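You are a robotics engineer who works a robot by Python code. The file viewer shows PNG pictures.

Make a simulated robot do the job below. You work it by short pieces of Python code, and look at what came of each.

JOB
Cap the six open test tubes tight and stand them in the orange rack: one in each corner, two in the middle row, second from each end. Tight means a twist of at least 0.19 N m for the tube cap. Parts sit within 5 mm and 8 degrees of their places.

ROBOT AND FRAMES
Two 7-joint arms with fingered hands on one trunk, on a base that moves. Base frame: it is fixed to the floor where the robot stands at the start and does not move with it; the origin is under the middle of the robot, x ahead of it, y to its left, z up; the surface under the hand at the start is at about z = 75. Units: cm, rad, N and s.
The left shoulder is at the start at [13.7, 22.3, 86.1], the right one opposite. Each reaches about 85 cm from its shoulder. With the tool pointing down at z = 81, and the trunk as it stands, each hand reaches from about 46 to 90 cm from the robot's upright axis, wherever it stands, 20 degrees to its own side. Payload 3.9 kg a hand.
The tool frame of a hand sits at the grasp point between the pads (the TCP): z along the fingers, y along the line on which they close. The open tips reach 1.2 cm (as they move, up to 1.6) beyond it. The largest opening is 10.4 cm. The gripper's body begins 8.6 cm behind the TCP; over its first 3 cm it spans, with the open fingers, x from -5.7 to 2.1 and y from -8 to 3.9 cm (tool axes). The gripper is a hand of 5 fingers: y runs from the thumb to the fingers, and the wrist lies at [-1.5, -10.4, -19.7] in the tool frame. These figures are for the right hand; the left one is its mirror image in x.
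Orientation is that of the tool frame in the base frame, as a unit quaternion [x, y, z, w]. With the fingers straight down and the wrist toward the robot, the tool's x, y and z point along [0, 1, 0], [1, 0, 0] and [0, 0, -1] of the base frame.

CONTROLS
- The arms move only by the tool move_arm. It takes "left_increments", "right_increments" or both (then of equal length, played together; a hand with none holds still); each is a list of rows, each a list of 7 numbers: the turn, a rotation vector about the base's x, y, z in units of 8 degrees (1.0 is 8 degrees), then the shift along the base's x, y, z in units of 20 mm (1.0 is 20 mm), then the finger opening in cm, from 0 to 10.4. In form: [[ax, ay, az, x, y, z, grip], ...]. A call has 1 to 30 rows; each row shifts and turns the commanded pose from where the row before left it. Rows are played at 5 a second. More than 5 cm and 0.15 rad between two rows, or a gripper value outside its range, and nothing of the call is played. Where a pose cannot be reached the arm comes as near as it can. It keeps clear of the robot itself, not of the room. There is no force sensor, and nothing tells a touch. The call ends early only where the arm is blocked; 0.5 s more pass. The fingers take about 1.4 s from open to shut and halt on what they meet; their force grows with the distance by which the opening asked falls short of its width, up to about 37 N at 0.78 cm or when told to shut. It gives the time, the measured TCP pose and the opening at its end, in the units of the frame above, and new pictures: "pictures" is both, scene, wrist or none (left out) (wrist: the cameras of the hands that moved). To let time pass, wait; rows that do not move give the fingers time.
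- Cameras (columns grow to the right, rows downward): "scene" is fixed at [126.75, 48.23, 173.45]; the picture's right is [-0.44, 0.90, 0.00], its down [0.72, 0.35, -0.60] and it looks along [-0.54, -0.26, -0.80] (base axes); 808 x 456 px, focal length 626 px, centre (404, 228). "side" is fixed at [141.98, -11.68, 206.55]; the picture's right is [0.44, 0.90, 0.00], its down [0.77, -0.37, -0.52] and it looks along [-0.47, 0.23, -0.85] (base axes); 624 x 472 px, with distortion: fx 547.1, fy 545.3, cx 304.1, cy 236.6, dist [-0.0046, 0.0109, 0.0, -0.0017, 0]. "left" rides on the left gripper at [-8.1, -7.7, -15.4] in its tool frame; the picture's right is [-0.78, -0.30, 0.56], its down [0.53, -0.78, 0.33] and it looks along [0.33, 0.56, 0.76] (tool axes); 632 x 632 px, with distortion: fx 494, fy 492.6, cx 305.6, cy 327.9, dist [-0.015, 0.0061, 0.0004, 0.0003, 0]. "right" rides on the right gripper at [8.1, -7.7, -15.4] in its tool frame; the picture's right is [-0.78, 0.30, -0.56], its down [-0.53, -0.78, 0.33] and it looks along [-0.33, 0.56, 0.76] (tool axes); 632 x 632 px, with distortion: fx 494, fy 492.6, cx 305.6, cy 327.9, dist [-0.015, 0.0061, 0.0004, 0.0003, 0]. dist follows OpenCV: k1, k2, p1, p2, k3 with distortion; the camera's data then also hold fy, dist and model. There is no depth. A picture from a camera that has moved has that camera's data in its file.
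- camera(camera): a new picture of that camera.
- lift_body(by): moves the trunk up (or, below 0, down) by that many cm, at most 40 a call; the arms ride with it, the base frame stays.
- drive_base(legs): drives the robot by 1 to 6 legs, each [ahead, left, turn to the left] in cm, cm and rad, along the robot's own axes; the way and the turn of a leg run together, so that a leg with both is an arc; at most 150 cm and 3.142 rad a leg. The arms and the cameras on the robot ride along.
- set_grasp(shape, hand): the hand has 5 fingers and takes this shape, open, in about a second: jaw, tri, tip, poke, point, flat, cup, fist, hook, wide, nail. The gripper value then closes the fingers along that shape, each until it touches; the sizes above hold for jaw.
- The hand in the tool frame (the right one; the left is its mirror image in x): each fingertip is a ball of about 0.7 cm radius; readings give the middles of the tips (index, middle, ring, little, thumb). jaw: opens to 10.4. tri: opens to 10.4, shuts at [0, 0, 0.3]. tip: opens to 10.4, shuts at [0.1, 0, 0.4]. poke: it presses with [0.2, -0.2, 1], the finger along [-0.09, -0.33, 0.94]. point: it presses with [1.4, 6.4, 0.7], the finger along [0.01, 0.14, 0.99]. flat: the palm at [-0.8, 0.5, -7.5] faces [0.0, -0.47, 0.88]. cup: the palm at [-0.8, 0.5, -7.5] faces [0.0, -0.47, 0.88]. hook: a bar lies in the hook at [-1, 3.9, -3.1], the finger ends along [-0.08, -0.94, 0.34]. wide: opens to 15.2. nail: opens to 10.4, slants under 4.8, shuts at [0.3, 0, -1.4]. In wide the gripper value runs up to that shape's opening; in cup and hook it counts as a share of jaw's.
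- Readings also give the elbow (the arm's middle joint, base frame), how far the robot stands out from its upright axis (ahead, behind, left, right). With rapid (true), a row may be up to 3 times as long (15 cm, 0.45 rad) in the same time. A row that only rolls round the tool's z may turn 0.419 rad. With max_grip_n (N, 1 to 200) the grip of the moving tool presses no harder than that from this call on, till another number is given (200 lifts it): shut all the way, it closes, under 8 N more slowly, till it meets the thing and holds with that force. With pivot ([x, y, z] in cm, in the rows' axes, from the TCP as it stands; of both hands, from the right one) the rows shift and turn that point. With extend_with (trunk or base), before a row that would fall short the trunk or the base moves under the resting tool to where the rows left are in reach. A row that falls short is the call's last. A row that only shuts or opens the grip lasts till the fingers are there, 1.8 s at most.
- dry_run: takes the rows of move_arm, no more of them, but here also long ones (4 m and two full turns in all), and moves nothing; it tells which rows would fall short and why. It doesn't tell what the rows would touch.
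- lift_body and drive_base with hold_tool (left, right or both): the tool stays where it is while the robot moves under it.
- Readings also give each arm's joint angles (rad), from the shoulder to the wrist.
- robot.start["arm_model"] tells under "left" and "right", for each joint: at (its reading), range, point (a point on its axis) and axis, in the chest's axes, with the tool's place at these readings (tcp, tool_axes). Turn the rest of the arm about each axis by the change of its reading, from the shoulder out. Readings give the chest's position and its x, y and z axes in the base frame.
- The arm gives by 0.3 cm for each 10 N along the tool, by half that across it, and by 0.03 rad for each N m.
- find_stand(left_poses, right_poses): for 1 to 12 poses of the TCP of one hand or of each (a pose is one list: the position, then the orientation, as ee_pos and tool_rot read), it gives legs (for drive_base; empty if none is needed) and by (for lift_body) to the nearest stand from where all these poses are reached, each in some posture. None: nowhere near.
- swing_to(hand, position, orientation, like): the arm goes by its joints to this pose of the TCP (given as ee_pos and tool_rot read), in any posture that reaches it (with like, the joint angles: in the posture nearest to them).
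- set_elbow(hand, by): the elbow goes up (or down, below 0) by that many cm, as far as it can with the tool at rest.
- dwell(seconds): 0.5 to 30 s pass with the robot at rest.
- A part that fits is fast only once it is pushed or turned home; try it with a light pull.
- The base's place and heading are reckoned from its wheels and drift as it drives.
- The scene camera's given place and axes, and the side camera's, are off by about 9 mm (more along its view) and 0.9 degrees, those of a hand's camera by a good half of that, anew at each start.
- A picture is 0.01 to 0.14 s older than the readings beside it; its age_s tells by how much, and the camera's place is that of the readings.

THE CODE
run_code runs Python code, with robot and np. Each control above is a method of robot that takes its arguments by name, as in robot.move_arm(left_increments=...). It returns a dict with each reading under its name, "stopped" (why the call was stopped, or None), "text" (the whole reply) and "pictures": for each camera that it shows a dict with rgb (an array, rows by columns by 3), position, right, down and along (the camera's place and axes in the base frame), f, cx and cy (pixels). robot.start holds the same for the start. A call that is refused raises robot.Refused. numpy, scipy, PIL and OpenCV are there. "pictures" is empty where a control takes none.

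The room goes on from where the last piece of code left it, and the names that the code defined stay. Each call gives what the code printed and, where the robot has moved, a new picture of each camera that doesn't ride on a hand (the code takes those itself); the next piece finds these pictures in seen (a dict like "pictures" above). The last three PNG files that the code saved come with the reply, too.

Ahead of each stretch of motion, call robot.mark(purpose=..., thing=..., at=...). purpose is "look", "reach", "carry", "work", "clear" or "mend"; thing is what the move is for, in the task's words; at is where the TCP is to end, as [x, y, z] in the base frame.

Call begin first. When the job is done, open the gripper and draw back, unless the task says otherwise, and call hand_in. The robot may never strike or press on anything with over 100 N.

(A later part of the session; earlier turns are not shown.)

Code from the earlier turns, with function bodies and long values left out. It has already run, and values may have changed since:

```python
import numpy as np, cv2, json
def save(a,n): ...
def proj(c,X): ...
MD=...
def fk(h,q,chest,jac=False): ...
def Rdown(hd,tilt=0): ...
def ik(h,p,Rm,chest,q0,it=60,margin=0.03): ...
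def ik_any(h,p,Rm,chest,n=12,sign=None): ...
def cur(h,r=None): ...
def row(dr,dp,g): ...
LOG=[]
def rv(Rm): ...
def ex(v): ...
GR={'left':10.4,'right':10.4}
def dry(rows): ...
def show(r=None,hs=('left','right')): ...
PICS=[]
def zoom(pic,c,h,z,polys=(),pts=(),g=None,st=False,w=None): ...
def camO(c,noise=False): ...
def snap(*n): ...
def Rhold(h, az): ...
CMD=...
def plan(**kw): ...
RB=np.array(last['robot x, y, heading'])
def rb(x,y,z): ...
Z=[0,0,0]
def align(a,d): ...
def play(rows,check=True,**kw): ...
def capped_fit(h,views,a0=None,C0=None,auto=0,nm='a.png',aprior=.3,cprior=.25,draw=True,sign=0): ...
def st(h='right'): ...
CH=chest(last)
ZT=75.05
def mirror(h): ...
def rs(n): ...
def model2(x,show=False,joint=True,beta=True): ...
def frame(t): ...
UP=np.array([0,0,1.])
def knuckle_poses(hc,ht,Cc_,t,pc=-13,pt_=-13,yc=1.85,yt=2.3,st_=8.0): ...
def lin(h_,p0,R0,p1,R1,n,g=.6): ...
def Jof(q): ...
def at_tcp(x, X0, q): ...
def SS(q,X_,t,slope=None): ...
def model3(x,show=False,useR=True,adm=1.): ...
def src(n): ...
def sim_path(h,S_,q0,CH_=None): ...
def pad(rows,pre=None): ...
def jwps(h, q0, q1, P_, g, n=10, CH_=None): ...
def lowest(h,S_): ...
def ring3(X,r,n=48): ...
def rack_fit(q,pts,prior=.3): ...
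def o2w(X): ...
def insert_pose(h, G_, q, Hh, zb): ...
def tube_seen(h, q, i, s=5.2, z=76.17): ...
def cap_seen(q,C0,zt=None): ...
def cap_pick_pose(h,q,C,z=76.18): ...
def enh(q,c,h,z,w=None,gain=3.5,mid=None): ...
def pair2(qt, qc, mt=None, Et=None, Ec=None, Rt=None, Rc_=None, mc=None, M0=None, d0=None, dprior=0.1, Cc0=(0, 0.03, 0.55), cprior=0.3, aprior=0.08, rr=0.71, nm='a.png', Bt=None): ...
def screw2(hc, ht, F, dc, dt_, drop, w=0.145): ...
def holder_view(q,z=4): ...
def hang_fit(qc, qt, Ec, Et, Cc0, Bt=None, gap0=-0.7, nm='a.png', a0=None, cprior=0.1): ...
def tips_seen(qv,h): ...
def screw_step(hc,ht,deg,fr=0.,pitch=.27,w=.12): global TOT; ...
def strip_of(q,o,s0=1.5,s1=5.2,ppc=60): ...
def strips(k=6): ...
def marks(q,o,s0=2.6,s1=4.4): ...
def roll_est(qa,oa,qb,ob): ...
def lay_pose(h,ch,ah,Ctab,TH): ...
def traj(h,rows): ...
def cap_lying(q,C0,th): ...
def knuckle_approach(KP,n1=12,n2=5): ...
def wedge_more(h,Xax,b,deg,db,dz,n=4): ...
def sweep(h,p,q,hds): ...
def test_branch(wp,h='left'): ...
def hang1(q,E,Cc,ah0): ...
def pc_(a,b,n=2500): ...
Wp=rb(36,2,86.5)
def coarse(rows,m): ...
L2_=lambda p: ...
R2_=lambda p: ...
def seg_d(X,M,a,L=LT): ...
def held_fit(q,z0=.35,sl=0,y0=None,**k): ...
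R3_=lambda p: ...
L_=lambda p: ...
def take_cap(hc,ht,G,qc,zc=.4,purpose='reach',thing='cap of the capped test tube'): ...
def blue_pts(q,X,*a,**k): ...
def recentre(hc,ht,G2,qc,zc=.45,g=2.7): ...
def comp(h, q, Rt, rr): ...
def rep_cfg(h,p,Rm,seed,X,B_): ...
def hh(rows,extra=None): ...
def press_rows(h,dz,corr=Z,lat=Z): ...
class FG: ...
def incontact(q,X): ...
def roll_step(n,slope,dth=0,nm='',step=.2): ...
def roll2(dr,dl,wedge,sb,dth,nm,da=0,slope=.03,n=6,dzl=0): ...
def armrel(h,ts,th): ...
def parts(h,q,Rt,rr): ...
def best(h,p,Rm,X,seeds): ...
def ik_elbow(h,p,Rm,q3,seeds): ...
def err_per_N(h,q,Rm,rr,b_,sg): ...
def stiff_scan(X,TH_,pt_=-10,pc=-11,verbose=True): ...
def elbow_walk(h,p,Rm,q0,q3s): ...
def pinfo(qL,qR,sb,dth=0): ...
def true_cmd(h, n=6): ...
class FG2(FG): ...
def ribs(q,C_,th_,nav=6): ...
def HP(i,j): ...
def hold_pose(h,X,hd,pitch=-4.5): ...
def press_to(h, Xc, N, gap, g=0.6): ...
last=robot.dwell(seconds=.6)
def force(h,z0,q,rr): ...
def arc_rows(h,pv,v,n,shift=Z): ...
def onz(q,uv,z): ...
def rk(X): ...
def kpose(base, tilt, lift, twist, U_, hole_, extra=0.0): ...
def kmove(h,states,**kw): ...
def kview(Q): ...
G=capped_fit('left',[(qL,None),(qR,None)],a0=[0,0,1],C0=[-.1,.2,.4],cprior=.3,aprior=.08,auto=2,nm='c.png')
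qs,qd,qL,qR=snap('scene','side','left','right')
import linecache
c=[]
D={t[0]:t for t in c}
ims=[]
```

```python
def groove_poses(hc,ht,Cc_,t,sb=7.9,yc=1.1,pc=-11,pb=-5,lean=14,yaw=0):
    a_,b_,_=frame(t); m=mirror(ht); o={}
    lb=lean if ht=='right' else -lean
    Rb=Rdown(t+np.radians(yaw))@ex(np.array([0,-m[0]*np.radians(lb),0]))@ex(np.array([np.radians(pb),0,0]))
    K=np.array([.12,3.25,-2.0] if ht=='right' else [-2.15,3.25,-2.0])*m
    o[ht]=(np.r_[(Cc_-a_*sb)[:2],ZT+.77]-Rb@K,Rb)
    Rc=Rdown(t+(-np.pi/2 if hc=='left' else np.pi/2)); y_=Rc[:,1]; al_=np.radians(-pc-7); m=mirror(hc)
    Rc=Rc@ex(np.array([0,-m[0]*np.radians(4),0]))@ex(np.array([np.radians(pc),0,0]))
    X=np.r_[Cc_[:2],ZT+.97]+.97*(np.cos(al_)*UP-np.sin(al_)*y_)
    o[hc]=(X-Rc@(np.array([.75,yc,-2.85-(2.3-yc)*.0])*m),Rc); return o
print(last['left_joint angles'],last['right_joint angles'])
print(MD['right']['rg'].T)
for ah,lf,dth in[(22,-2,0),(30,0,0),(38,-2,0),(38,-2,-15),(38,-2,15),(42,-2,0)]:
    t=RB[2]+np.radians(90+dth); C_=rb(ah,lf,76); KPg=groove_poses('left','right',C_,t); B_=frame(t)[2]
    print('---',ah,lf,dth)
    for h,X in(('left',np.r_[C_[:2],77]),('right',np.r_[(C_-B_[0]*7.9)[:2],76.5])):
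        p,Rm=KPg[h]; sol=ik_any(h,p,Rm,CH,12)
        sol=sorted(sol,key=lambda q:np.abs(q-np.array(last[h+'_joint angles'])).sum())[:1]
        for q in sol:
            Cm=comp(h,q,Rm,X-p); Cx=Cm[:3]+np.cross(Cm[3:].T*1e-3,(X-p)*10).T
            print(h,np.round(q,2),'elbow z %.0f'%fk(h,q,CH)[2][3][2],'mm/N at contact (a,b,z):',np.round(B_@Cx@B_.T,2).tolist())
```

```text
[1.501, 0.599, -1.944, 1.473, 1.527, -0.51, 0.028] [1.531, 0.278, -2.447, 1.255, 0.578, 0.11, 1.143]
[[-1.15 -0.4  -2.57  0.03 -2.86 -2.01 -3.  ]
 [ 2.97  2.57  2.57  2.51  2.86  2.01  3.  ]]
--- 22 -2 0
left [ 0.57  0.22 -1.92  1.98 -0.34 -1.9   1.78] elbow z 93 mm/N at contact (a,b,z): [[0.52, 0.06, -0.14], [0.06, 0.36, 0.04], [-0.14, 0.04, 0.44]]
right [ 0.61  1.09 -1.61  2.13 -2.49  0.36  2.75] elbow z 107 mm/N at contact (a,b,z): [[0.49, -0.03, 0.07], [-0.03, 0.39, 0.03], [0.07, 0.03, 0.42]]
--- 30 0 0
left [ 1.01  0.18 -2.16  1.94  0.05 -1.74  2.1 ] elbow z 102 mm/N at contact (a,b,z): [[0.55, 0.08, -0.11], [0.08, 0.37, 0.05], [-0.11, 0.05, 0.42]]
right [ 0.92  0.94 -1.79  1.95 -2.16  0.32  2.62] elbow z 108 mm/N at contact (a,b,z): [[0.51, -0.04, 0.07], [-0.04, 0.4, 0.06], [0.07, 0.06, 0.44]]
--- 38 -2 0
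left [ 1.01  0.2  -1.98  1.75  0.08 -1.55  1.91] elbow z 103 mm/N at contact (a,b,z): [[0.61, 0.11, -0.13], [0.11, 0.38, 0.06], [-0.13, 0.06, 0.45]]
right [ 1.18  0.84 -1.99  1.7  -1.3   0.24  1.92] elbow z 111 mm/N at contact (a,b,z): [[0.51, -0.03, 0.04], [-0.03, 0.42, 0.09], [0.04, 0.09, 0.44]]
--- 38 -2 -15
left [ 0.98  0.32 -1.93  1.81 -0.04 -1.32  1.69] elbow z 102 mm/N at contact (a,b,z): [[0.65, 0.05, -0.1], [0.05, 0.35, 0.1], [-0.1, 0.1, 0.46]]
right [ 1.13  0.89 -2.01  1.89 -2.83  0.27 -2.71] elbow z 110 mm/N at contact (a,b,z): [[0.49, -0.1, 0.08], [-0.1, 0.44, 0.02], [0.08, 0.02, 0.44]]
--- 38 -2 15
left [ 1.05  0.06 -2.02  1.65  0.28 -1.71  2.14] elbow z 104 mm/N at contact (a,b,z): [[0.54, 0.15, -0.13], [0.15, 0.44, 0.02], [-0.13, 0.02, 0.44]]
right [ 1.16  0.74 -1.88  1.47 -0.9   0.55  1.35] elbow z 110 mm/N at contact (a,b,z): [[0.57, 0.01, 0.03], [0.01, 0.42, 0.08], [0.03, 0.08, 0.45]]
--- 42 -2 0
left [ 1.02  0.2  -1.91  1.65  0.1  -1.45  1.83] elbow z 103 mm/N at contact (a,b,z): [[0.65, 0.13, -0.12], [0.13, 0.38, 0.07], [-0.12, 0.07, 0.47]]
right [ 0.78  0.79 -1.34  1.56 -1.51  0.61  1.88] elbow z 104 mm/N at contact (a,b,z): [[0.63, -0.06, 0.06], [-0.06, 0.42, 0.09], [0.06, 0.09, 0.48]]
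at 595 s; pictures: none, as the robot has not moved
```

```python
import glob
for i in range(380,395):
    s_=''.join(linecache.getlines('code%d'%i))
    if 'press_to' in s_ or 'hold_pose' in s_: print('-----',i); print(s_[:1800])
print(CMD['right'][0]-qR['tool'][0])
prev=None
for r in LOG:
    q=np.array(r['right_joint angles']+r['left_joint angles'])
    if prev is None or np.abs(q-prev).max()>.9:
        print(r['time'],'R',np.round(r['right_ee_pos']),np.round(q[:7],1),'L',np.round(r['left_ee_pos']),np.round(q[7:],1)); prev=q
```

```text
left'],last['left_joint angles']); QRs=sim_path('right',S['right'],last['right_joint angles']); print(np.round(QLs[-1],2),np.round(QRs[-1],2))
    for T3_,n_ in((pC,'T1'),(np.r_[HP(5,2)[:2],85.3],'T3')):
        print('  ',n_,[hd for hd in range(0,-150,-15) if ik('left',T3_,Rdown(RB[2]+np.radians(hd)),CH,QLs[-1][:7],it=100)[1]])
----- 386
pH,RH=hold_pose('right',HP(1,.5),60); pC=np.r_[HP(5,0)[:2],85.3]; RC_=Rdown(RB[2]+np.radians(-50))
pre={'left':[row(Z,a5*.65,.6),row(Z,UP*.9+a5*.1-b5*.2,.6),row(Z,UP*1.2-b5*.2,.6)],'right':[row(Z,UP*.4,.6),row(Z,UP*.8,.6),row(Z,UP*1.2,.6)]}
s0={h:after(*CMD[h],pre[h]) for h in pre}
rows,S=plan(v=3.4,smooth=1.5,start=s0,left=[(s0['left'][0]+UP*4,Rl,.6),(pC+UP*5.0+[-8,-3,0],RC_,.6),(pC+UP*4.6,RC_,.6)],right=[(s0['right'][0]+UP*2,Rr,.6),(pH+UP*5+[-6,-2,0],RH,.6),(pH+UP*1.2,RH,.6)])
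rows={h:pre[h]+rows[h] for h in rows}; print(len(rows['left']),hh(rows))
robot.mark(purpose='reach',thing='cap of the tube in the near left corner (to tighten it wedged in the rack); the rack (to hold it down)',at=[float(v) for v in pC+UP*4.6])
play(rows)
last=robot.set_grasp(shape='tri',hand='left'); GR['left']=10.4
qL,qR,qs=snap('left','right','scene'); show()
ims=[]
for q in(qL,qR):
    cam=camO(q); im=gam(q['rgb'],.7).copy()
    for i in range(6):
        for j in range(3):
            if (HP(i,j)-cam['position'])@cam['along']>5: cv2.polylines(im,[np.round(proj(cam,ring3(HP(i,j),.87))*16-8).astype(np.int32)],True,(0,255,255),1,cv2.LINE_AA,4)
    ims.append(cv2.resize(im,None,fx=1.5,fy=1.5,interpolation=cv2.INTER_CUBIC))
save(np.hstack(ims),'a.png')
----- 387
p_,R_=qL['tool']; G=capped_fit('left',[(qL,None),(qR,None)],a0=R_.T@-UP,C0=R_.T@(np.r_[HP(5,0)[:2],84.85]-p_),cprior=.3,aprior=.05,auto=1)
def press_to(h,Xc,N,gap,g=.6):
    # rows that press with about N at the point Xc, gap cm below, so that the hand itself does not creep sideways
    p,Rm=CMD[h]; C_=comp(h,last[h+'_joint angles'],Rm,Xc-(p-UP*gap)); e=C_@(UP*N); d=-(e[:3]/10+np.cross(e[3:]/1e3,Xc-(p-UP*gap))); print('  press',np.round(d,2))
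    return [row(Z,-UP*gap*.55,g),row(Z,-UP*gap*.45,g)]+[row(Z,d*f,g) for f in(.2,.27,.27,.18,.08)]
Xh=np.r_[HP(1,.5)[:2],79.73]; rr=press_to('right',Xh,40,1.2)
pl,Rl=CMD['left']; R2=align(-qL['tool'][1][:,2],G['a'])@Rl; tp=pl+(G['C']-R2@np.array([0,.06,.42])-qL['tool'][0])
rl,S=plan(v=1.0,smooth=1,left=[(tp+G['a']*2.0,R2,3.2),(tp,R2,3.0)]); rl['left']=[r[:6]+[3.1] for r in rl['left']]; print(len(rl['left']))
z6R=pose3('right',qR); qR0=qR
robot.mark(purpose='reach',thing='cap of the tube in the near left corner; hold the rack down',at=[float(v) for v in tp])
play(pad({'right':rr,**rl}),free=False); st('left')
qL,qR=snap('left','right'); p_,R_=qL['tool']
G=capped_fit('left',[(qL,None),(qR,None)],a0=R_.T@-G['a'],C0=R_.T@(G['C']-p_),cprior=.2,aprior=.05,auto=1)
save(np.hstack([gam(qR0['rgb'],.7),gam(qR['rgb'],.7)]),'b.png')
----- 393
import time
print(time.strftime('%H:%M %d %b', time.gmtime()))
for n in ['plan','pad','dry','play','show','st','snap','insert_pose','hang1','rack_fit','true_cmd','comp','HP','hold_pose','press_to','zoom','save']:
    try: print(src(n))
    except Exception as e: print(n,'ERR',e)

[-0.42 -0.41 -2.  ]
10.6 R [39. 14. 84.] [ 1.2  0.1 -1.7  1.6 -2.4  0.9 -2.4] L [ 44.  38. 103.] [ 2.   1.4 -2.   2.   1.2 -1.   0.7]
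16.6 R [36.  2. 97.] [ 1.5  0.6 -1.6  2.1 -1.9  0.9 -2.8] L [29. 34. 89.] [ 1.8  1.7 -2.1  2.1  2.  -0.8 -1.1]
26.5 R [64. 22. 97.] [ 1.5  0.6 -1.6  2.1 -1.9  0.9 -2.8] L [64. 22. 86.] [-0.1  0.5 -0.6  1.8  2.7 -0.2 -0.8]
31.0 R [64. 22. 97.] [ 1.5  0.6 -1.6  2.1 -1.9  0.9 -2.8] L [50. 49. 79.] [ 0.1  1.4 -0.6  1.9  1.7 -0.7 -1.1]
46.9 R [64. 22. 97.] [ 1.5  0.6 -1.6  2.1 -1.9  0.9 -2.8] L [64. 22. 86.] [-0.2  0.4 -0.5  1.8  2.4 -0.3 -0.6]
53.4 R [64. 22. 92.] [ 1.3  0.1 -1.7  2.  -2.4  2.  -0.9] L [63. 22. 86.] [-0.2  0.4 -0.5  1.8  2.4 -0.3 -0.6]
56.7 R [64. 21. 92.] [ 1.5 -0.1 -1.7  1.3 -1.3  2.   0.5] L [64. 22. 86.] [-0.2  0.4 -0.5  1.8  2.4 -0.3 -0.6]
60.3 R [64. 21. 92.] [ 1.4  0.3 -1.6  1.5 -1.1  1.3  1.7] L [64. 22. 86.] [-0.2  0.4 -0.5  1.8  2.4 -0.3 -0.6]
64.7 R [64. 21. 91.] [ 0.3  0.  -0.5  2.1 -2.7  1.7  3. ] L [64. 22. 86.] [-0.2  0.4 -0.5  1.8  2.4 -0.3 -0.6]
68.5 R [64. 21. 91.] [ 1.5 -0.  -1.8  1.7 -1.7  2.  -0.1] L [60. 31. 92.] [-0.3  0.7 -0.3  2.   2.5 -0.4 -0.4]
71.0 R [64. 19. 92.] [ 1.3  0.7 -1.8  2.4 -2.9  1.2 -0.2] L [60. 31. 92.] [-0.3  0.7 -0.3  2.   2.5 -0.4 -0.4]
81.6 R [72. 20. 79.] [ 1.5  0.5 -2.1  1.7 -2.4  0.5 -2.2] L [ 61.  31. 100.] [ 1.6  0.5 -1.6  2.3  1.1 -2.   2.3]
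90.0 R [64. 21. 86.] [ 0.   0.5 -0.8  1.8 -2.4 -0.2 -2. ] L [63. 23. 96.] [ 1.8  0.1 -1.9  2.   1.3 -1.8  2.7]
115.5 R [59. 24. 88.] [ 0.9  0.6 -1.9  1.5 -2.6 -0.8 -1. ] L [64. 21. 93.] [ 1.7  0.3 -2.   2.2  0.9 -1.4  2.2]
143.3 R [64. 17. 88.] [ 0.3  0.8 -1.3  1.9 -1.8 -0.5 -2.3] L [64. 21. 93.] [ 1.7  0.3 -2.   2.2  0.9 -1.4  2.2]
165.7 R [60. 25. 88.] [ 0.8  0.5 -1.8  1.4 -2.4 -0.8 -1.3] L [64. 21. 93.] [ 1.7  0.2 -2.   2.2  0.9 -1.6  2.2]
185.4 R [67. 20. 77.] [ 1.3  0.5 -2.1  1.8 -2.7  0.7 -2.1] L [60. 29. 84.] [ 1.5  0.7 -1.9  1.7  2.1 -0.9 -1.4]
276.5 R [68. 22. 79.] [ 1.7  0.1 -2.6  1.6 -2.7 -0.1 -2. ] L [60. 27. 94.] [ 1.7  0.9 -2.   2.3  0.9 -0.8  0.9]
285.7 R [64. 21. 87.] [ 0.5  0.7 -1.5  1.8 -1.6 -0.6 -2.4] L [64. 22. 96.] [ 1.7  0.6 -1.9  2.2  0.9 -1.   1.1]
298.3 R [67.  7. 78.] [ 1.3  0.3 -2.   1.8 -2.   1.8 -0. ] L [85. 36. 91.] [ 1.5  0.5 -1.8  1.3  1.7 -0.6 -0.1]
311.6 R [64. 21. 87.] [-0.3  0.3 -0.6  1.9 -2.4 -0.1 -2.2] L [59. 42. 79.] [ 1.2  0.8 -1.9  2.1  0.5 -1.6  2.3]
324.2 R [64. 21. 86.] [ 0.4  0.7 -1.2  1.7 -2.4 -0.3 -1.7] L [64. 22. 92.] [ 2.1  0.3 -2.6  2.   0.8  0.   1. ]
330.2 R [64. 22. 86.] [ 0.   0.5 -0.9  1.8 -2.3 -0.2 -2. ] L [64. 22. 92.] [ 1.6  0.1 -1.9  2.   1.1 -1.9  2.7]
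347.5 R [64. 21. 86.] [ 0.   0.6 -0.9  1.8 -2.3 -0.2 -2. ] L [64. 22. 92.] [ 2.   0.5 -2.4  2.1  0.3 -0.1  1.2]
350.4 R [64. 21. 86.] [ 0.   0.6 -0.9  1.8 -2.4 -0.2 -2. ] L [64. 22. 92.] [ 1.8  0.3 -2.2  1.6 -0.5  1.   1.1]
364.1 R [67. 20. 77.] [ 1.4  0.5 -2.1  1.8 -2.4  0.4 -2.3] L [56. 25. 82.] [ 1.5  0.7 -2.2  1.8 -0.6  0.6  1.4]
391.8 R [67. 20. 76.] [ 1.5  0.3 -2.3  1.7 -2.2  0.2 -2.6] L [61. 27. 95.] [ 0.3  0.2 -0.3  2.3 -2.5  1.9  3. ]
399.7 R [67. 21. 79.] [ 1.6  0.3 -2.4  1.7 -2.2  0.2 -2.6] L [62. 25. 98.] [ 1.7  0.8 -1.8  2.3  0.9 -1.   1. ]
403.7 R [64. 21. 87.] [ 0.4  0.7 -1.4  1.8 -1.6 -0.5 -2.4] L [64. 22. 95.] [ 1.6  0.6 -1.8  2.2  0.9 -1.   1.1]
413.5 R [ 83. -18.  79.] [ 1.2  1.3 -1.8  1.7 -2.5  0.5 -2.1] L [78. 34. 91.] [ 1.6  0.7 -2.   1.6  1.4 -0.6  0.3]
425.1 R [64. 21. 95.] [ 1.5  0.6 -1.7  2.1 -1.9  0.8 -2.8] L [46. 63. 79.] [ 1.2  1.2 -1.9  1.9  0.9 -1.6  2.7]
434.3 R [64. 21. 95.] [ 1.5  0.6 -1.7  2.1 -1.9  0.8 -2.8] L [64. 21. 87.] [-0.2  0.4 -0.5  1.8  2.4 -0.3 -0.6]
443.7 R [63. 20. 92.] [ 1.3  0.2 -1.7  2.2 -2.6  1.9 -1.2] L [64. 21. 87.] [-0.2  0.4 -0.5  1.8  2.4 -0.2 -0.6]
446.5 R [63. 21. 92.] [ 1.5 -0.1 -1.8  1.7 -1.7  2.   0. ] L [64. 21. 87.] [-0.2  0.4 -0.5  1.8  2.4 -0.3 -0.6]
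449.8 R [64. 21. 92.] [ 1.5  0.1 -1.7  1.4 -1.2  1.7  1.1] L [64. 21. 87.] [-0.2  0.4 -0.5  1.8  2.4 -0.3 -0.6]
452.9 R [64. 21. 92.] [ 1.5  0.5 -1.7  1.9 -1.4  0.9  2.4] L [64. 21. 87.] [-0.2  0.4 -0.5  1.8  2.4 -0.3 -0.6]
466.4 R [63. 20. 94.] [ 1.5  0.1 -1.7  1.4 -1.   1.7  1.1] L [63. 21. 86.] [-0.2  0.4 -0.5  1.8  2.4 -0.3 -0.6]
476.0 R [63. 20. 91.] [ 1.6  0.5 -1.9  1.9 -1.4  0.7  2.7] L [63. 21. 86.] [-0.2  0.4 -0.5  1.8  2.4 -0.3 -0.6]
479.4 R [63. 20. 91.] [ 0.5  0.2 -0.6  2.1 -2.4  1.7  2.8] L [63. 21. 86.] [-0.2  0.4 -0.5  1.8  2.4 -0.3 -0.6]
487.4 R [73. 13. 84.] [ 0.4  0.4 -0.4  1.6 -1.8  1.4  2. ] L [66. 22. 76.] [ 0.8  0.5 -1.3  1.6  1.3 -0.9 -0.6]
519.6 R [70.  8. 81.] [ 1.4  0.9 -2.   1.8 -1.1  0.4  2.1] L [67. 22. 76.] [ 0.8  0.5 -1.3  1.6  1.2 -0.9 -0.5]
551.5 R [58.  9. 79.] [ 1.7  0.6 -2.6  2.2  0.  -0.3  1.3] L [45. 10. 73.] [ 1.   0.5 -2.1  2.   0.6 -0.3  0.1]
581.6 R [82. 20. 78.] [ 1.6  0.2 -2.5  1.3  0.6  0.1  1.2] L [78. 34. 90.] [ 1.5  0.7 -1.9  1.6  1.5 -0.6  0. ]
at 595 s; pictures: none, as the robot has not moved
```

```python
qL,qR=snap('left','right')
G=capped_fit('left',[(qL,None),(qR,None)],a0=G['ah'],C0=G['Cc'],cprior=.15,aprior=.05,auto=1)
H50=HP(5,0); t1,R1=insert_pose('left',G,qL,H50,75.56); pl,Rl=CMD['left']; print(t1-pl,np.degrees(rv(R1@Rl.T)))
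e=qR['tool'][0]-CMD['right'][0]
rows={'left':[row(rv(R1@Rl.T)*f,(t1-pl)*f,0) for f in(.15,.25,.25,.2,.1,.05)]+[row(Z,Z,0)],
      'right':[row(Z,e*f,.6) for f in(.2,.3,.3,.2)]+[row(Z,np.array([-.3,-.3,1.])*z,.6) for z in(1.,1.6,1.6)]}
robot.mark(purpose='mend',thing='second tube (stand it upright in its hole again); lift the other hand off the rack',at=[float(v) for v in t1])
play(rows,free=False); st('left')
qL,qR=snap('left','right')
G=capped_fit('left',[(qL,None),(qR,None)],a0=G['ah'],C0=G['Cc'],cprior=.15,aprior=.05,auto=1)
```

```text
cap in hand [-0.41  0.81  0.42] axis in hand [ 0.09 -0.1   0.99] sd [0.04 0.04 0.07 0.   0.  ] 
  C [78.75 33.41 85.53] a [ 0.04 -0.13  0.99] (7.6 deg off vertical) bottom [78.36 34.59 76.21] off [-0.01  0.12 -0.03 -0.02 -0.18] cost 17.8/127
[-0.35  0.86 -0.69] [-7.23 -2.41 -0.  ]
   left err [ 0.24  0.08 -0.06] [-0.    0.01  0.  ]
   right err [-0.02 -0.12  0.05] [-0. -0.  0.]
   left w 0.77 I [-1.14, 1.75, 0.53] M [1.06, 0.41, 0.03] T [0.41, -0.52, 0.08]
cap in hand [-0.41  0.74  0.39] axis in hand [ 0.04 -0.1   0.99] sd [0.04 0.04 0.08 0.01 0.  ] 
  C [78.64 34.33 84.87] a [0.03 0.03 1.  ] (2.4 deg off vertical) bottom [78.37 34.05 75.48] off [ 0.09 -0.03  0.   -0.05 -0.13] cost 18.6/105
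at 597 s; pictures: scene, side, a.png
```

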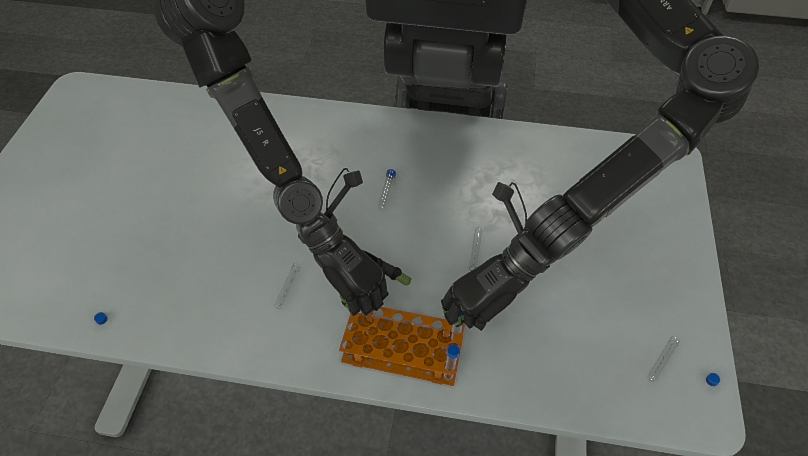

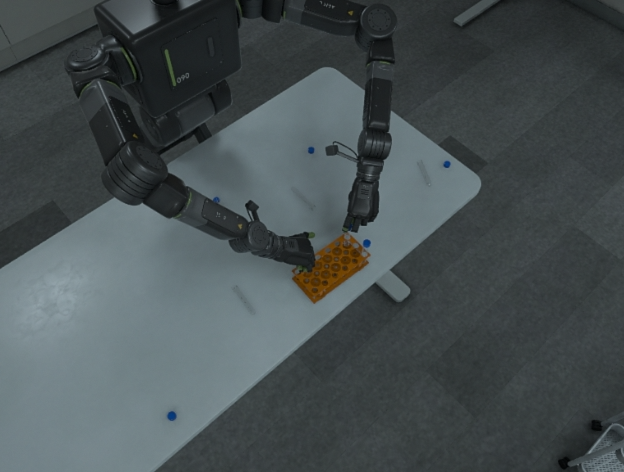

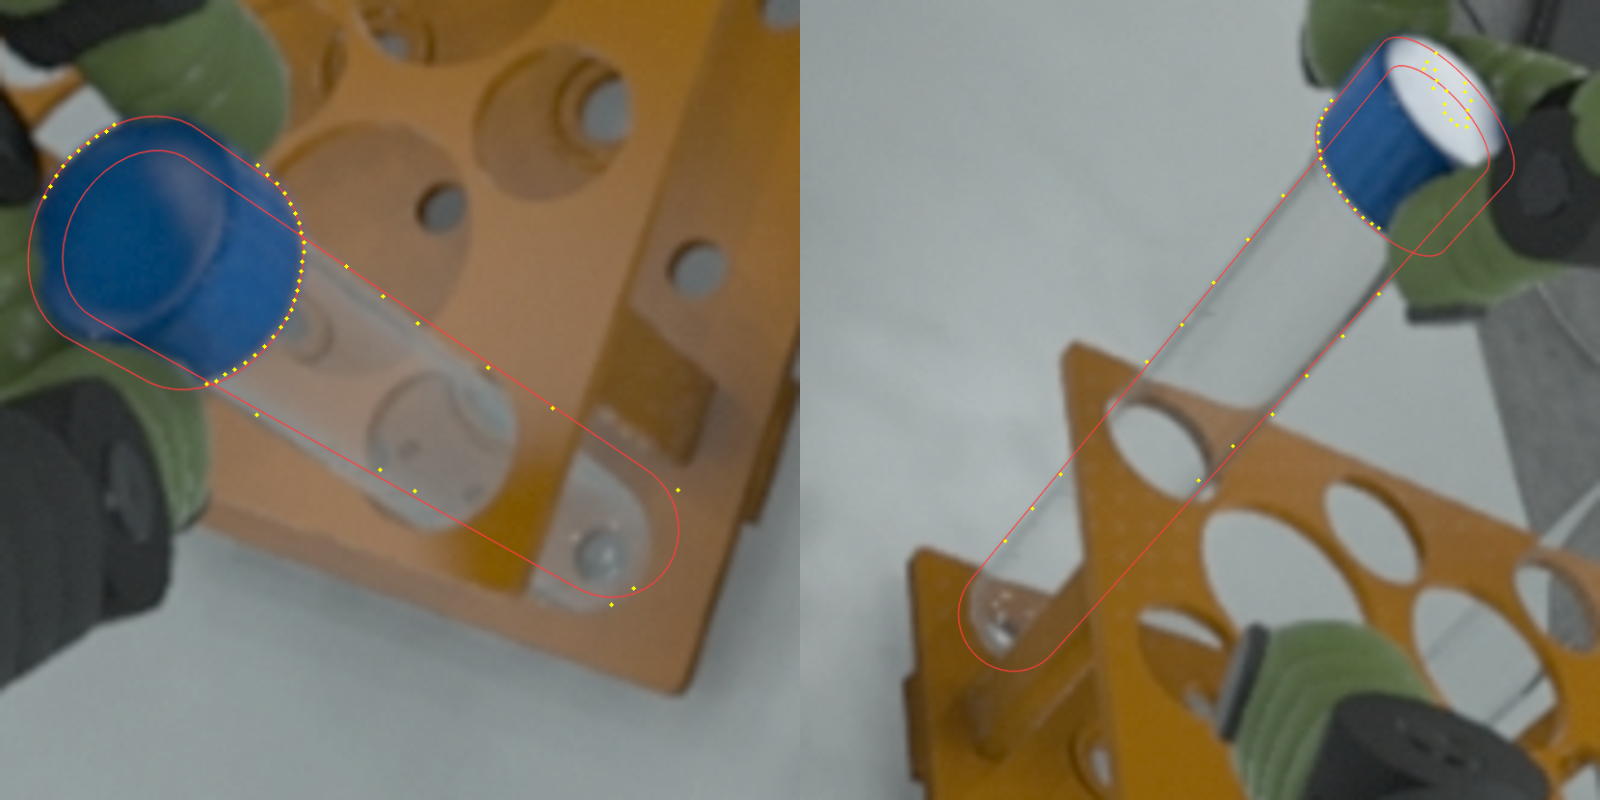

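```python
qs2=snap('scene')
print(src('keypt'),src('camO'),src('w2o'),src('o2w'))
ims=[]
for q in(qs,qs2):
    cs=camO(q); ims.append(zoom(q,(402,348),45,7,[proj(cs,ring3(o2w(HP(i,j)),.87)) for i in(0,1,4,5) for j in(0,1,2)],g=.7,w=70))
save(np.hstack(ims),'b.png')
cam=camO(qL); camR=camO(qR)
save(np.hstack([zoom(qL,(390,340),150,3,[proj(cam,ring3(HP(i,j),.87)) for i in range(6) for j in range(3)],g=.7),zoom(qR,(330,260),150,3,[proj(camR,ring3(HP(i,j),.87)) for i in range(6) for j in range(3)],g=.7)]),'a.png')
```

```text
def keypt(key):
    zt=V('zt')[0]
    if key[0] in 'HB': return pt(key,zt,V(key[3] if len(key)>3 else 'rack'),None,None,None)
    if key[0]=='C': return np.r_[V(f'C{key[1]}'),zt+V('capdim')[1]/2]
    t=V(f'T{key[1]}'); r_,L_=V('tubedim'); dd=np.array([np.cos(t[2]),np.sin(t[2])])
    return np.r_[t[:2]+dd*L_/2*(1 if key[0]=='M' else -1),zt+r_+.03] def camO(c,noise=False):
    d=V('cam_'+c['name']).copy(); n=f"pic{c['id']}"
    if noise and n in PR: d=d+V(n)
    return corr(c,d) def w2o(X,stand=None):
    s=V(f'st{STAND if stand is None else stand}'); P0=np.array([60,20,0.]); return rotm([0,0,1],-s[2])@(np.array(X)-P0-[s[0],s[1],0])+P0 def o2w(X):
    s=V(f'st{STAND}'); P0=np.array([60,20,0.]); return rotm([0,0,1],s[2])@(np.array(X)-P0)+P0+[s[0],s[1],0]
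at 597 s; pictures: b.png, a.png
```

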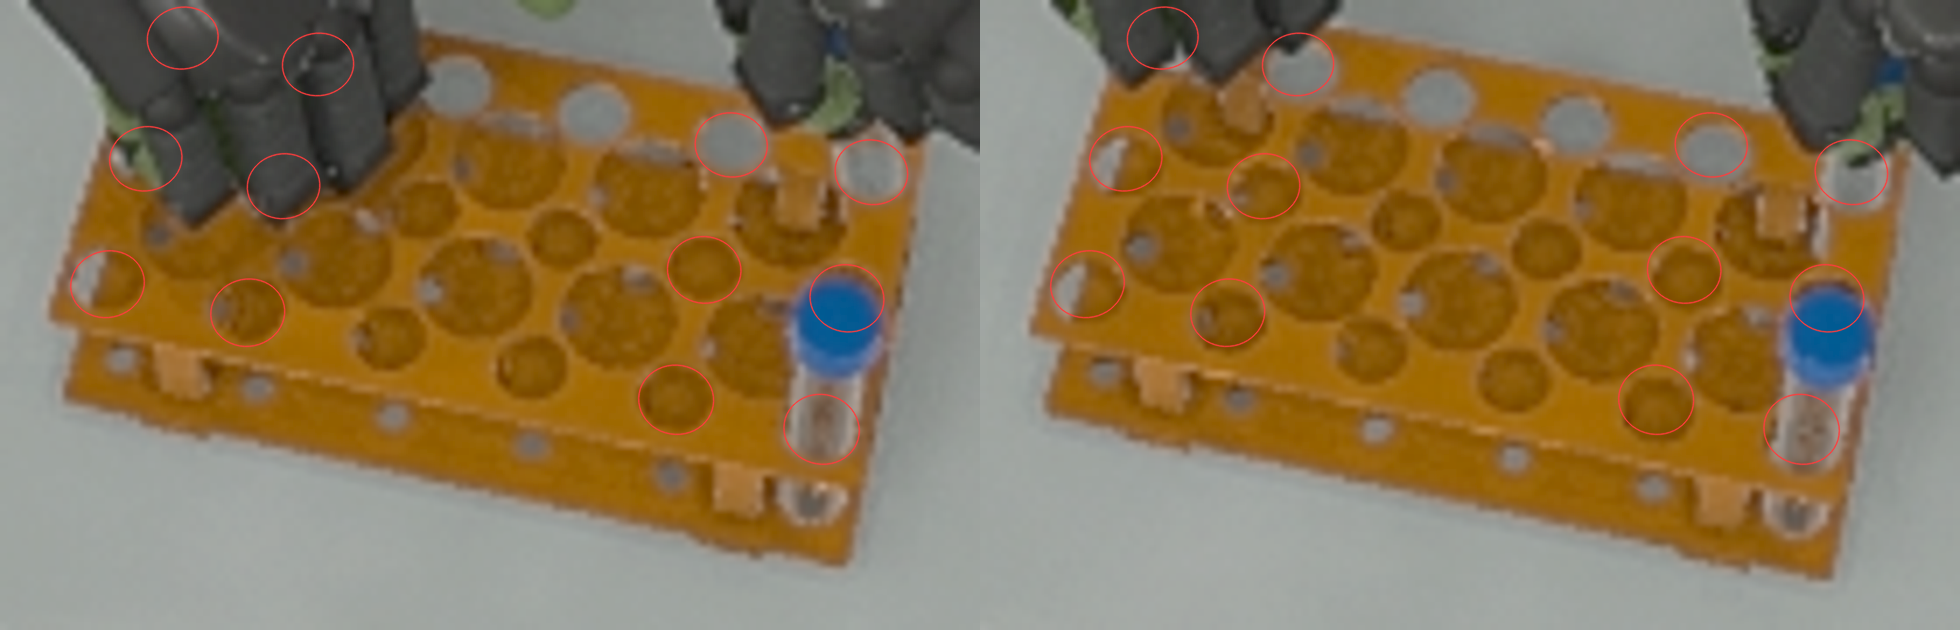

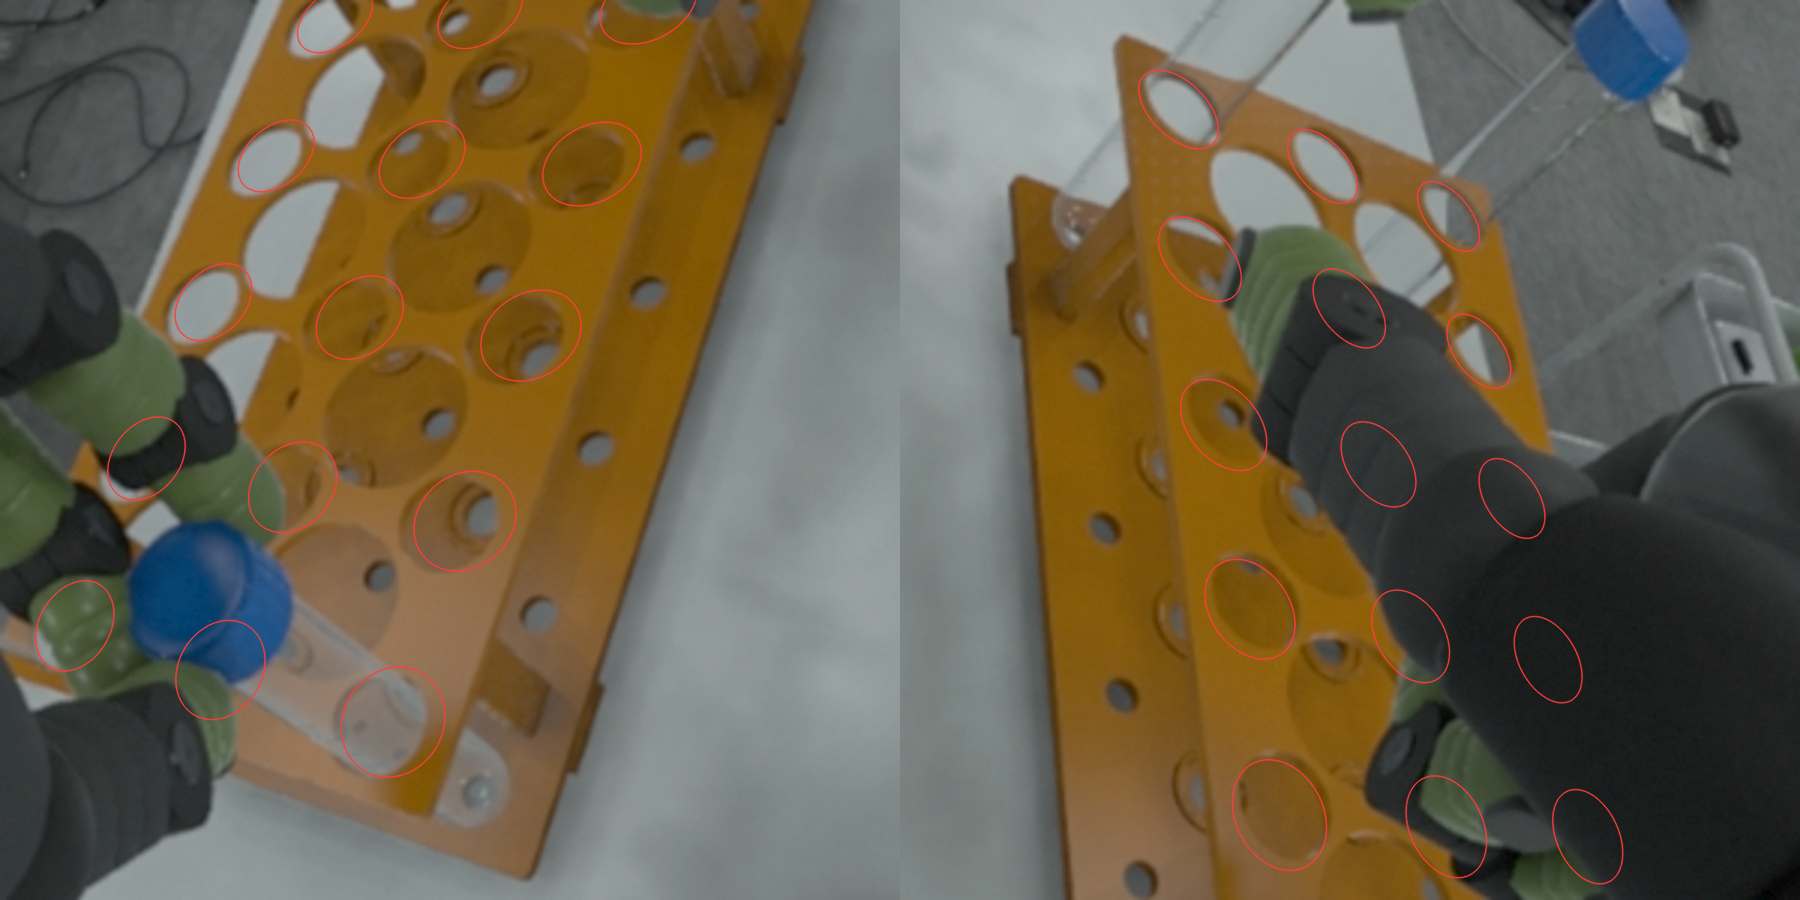

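```python
r=[r for r in LOG if abs(r['time']-403.7)<.1][0]; p_,R_=cur('left',r); print('earlier hand-over heading',np.degrees(np.arctan2(R_[1,1],R_[0,1])-RB[2]),'now',np.degrees(np.arctan2(CMD['left'][1][1,1],CMD['left'][1][0,1])-RB[2]))
Rh=Rhold('right',RB[2]+np.radians(45)); pS=Wp-Rh[:,2]*6.0
q0=np.array(last['right_joint angles'])
for sd in([-.3,.3,-.6,1.9,.74,.1,.94],[.5,.7,-1.5,1.8,1.5,.6,.7]):
    q1,ok=ik('right',pS,Rh,CH,sd,it=100); print(np.round(q1,2),ok)
pr,Rr=CMD['right']; p1=pr+[-2,-1.5,3]
W=jwps('right',q0,q1,[pr,p1,np.r_[(p1[:2]+pS[:2])/2+[0,-2],87],pS],.6)
rr,S=plan(right=[w[:3] for w in W[:-1]]+[(pS,Rh,.6)]); print(len(rr['right']),dry(rr),hh(rr),lowest('right',S['right']))
print(np.round(sim_path('right',S['right'],q0)[::3],2))
```

```text
earlier hand-over heading -45.036619515226796 now -49.772204001736874
[ 0.04  0.75 -0.9   1.84  0.82  0.32  1.24] True
[ 0.5   0.87 -1.53  1.85  1.39  0.65  0.9 ] True
16 every row is in reach [ 7.9  8.4  9.2  9.8 10.5 11.3 12.1 13.  14.  15.1 16.1 16.9 17.5 18.1 18.8 19.2 19.3] 80.00000000000006
[[ 1.71  0.3  -2.53  1.43  0.61  0.09  1.21  1.  ]
 [ 1.62  0.52 -2.36  1.51  0.66  0.16  1.21  1.  ]
 [ 1.42  0.73 -2.13  1.59  0.76  0.24  1.18  1.  ]
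 [ 1.13  0.89 -1.88  1.68  0.94  0.35  1.1   1.  ]
 [ 0.83  0.92 -1.7   1.77  1.19  0.51  0.97  1.  ]
 [ 0.6   0.88 -1.63  1.84  1.41  0.68  0.89  1.  ]]
at 597 s; pictures: scene, side
```

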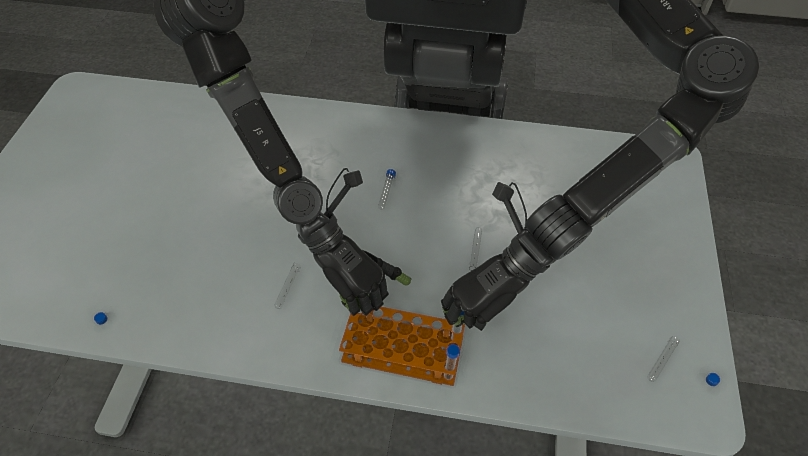

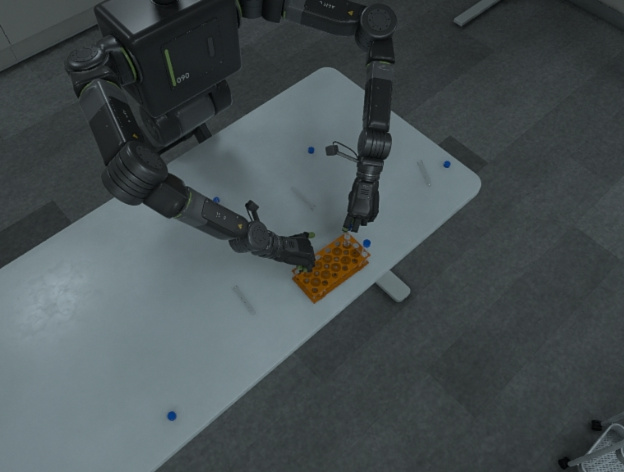

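```python
robot.mark(purpose='mend',thing='cap of the second tube (centre the pinch on it, to take it out and tighten it more)',at=[float(v) for v in G['C']+UP*.45])
play({'left':[row(Z,Z,3.3)]},free=False); st('left')
qL,qR=snap('left','right'); p_,R_=qL['tool']
G=capped_fit('left',[(qL,None),(qR,None)],a0=R_.T@-UP,C0=G['Cc'],cprior=.25,aprior=.05,auto=2)
# wrist branch check for the lay-down, the brake pose and back (no motion)
t=RB[2]+np.radians(100); Cg2=rb(38,-2,76); KPg=groove_poses('left','right',Cg2,t)
pl_,Rl_=lay_pose('right',[4.85,0,.35],[1,0,0],Cg2,t)
for nm,sd in(('flipped',[.6,.88,-1.63,1.84,1.41,.68,.89]),('A',[.5,.7,-1.5,1.8,-1.6,-.6,-2.4])):
    qa,_=ik('right',Wp,Rh,CH,sd,it=100)
    r_,S=plan(start={'right':(Wp,Rh)},right=[(pl_+UP*5,Rl_,0),(pl_,Rl_,0)]); Q=sim_path('right',S['right'],qa); print(nm,len(Q)); print(np.round(Q[::3],2),np.round(Q[-1],2))
    r_,S=plan(start={'right':(pl_+UP*4,Rl_)},right=[(KPg['right'][0]+UP*5,KPg['right'][1],0),(*KPg['right'],0)]); Q=sim_path('right',S['right'],Q[-1][:7]); print(np.round(Q[::3],2),np.round(Q[-1],2))
```

```text
left err [-0.06 -0.03 -0.01] [0.   0.01 0.  ]
   left w 3.41 I [-0.92, 2.37, 0.41] M [0.79, 2.35, 0.39] T [-0.08, -2.4, 0.32]
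cap in hand [-0.03  1.    0.35] axis in hand [-0.02 -0.11  0.99] sd [0.04 0.04 0.08 0.   0.  ] 
  C [78.8  34.41 85.  ] a [0.07 0.07 0.99] (5.8 deg off vertical) bottom [78.14 33.71 75.65] off [ 0.07 -0.01  0.    0.1   0.29] cost 18.6/158
flipped 16
[[ 0.55  0.71 -1.57  1.81  1.57  0.66  0.7   1.  ]
 [ 0.66  0.81 -1.59  1.94  2.05  0.5   0.13  1.  ]
 [ 1.03  0.83 -1.89  2.05  2.68  0.62 -0.47  1.  ]
 [ 1.62  0.51 -2.54  2.09  2.83  0.84 -0.28  0.  ]
 [ 1.57  0.55 -2.54  2.08  2.83  0.9  -0.59  0.  ]
 [ 1.44  0.49 -2.54  1.95  2.83  0.94 -0.66  0.  ]] [ 1.44  0.49 -2.54  1.95  2.83  0.94 -0.66  0.  ]
[[ 1.52  0.55 -2.54  2.06  2.83  0.96 -0.69  0.  ]
 [ 1.58  0.56 -2.54  2.03  2.83  0.78 -0.93  0.  ]
 [ 1.64  0.58 -2.54  1.97  2.83  0.51 -1.21  0.  ]
 [ 1.65  0.64 -2.5   1.88  2.68  0.19 -1.41  1.  ]
 [ 1.51  0.76 -2.27  1.74  2.45 -0.22 -1.63  1.  ]
 [ 1.29  0.74 -2.1   1.55  2.44 -0.37 -1.85  1.  ]] [ 1.29  0.74 -2.1   1.55  2.44 -0.37 -1.85  1.  ]
A 16
[[ 0.5   0.71 -1.5   1.8  -1.6  -0.61 -2.44  1.  ]
 [ 0.71  0.81 -1.65  1.94 -1.1  -0.53 -2.97  1.  ]
 [ 1.52  0.54 -2.54  2.05 -0.66 -0.89 -2.97  0.  ]
 [ 1.59  0.58 -2.54  1.91 -0.75 -0.53 -2.97  0.  ]
 [ 1.67  0.55 -2.54  1.76 -0.88 -0.15 -2.97  0.  ]
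 [ 1.55  0.48 -2.54  1.6  -0.94 -0.11 -2.97  0.  ]] [ 1.55  0.48 -2.54  1.6  -0.94 -0.11 -2.97  0.  ]
[[ 1.67  0.51 -2.54  1.68 -0.93 -0.04 -2.97  0.  ]
 [ 1.69  0.53 -2.54  1.71 -1.23 -0.03 -2.97  0.  ]
 [ 1.11  0.84 -1.77  1.99 -2.71  0.63 -2.37  1.  ]
 [ 1.39  0.82 -2.12  1.88 -2.42  0.24 -2.8   1.  ]
 [ 1.66  0.63 -2.54  1.74 -2.71 -0.19 -2.61  1.  ]
 [ 1.52  0.57 -2.51  1.56 -2.83 -0.31 -2.65  1.  ]] [ 1.52  0.57 -2.51  1.56 -2.83 -0.31 -2.65  1.  ]
at 599 s; pictures: scene, side, a.png
```

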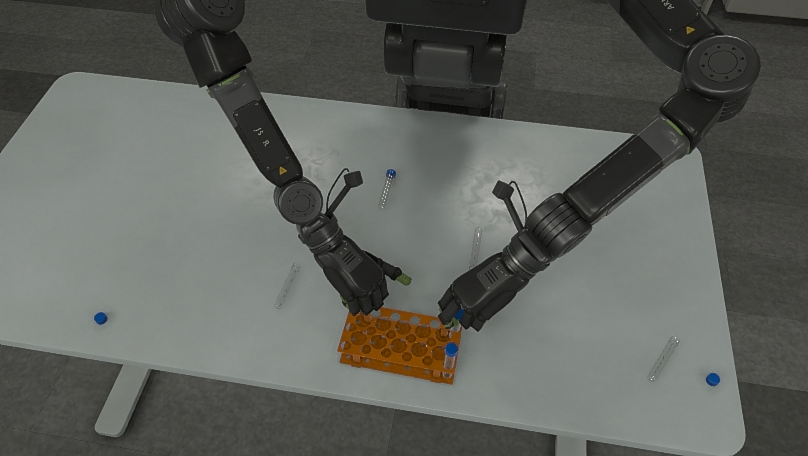

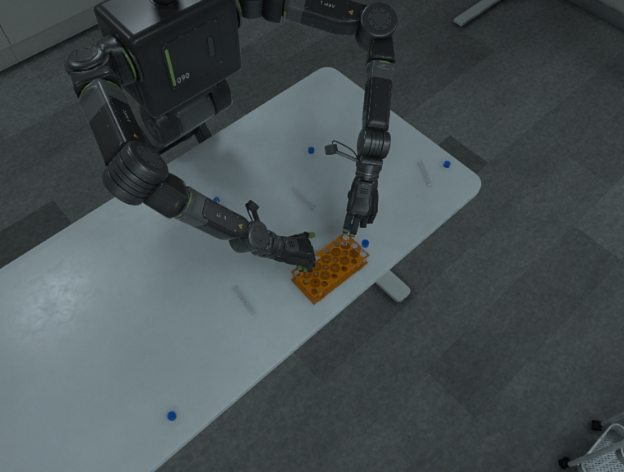

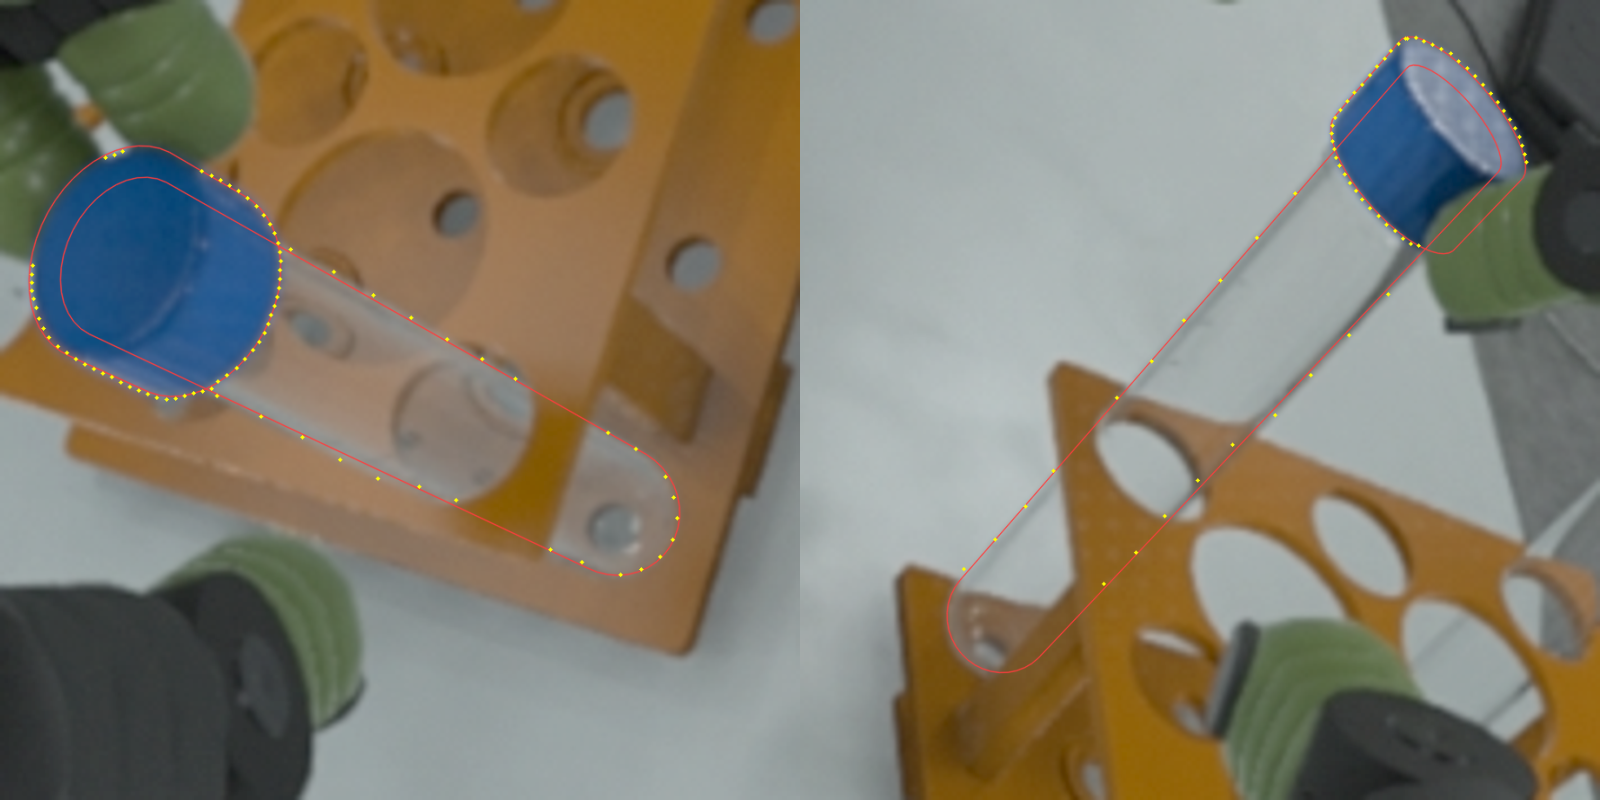

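```python
c,G=recentre('left','left',G,qL) if False else (None,G)
pl,Rl=CMD['left']; R2=align(-qL['tool'][1][:,2],G['a'])@Rl; tp=pl+(G['C']-R2@np.array([0,.06,.42])-qL['tool'][0]); print(tp-pl,np.degrees(rv(R2@Rl.T)))
play({'left':[row(rv(R2@Rl.T)*f,(tp-pl)*f,2.9) for f in(.3,.4,.3)]},free=False)
qL,qR=snap('left','right'); p_,R_=qL['tool']
G=capped_fit('left',[(qL,None),(qR,None)],a0=R_.T@-G['a'],C0=R_.T@(G['C']-p_),cprior=.2,aprior=.05,auto=2)
for sd in([1.0,.4,-1.9,1.9,-2.4,1.7,-.7],[1.0,.4,-1.9,1.9,.75,-1.7,2.45]):
    print(ik('right',pl_,Rl_,CH,sd,it=100))
for sd in([1.3,.7,-2.1,1.6,-2.4,.3,-2.8],[1.3,.7,-2.1,1.6,.75,-.3,.4],[1.2,.75,-1.9,1.5,-.9,.5,1.35]):
    print(ik('right',*KPg['right'],CH,sd,it=100))
```

```text
[ 0.78 -0.57  0.17] [ 2.62  5.68 -0.61]
   left err [-0.07  0.13 -0.05] [-0.    0.02  0.  ]
cap in hand [0.12 0.33 0.42] axis in hand [-0.01 -0.03  1.  ] sd [0.05 0.05 0.09 0.01 0.  ] 
  C [79.06 34.44 85.03] a [0.1  0.07 0.99] (7.2 deg off vertical) bottom [78.1  33.77 75.7 ] off [ 0.03  0.05  0.07 -0.3   0.38] cost 11.3/159
(array([ 1.44,  0.41, -2.31,  1.95, -2.83,  1.05, -1.11]), True)
(array([ 1.31,  0.51, -2.13,  1.95,  0.29, -1.1 ,  1.86]), True)
(array([ 1.53,  0.56, -2.54,  1.55, -2.75, -0.32, -2.71]), True)
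(array([ 1.53,  0.56, -2.54,  1.55,  0.39,  0.32,  0.43]), True)
(array([ 1.19,  0.77, -1.95,  1.55, -0.91,  0.43,  1.43]), True)
at 600 s; pictures: scene, side, a.png
```

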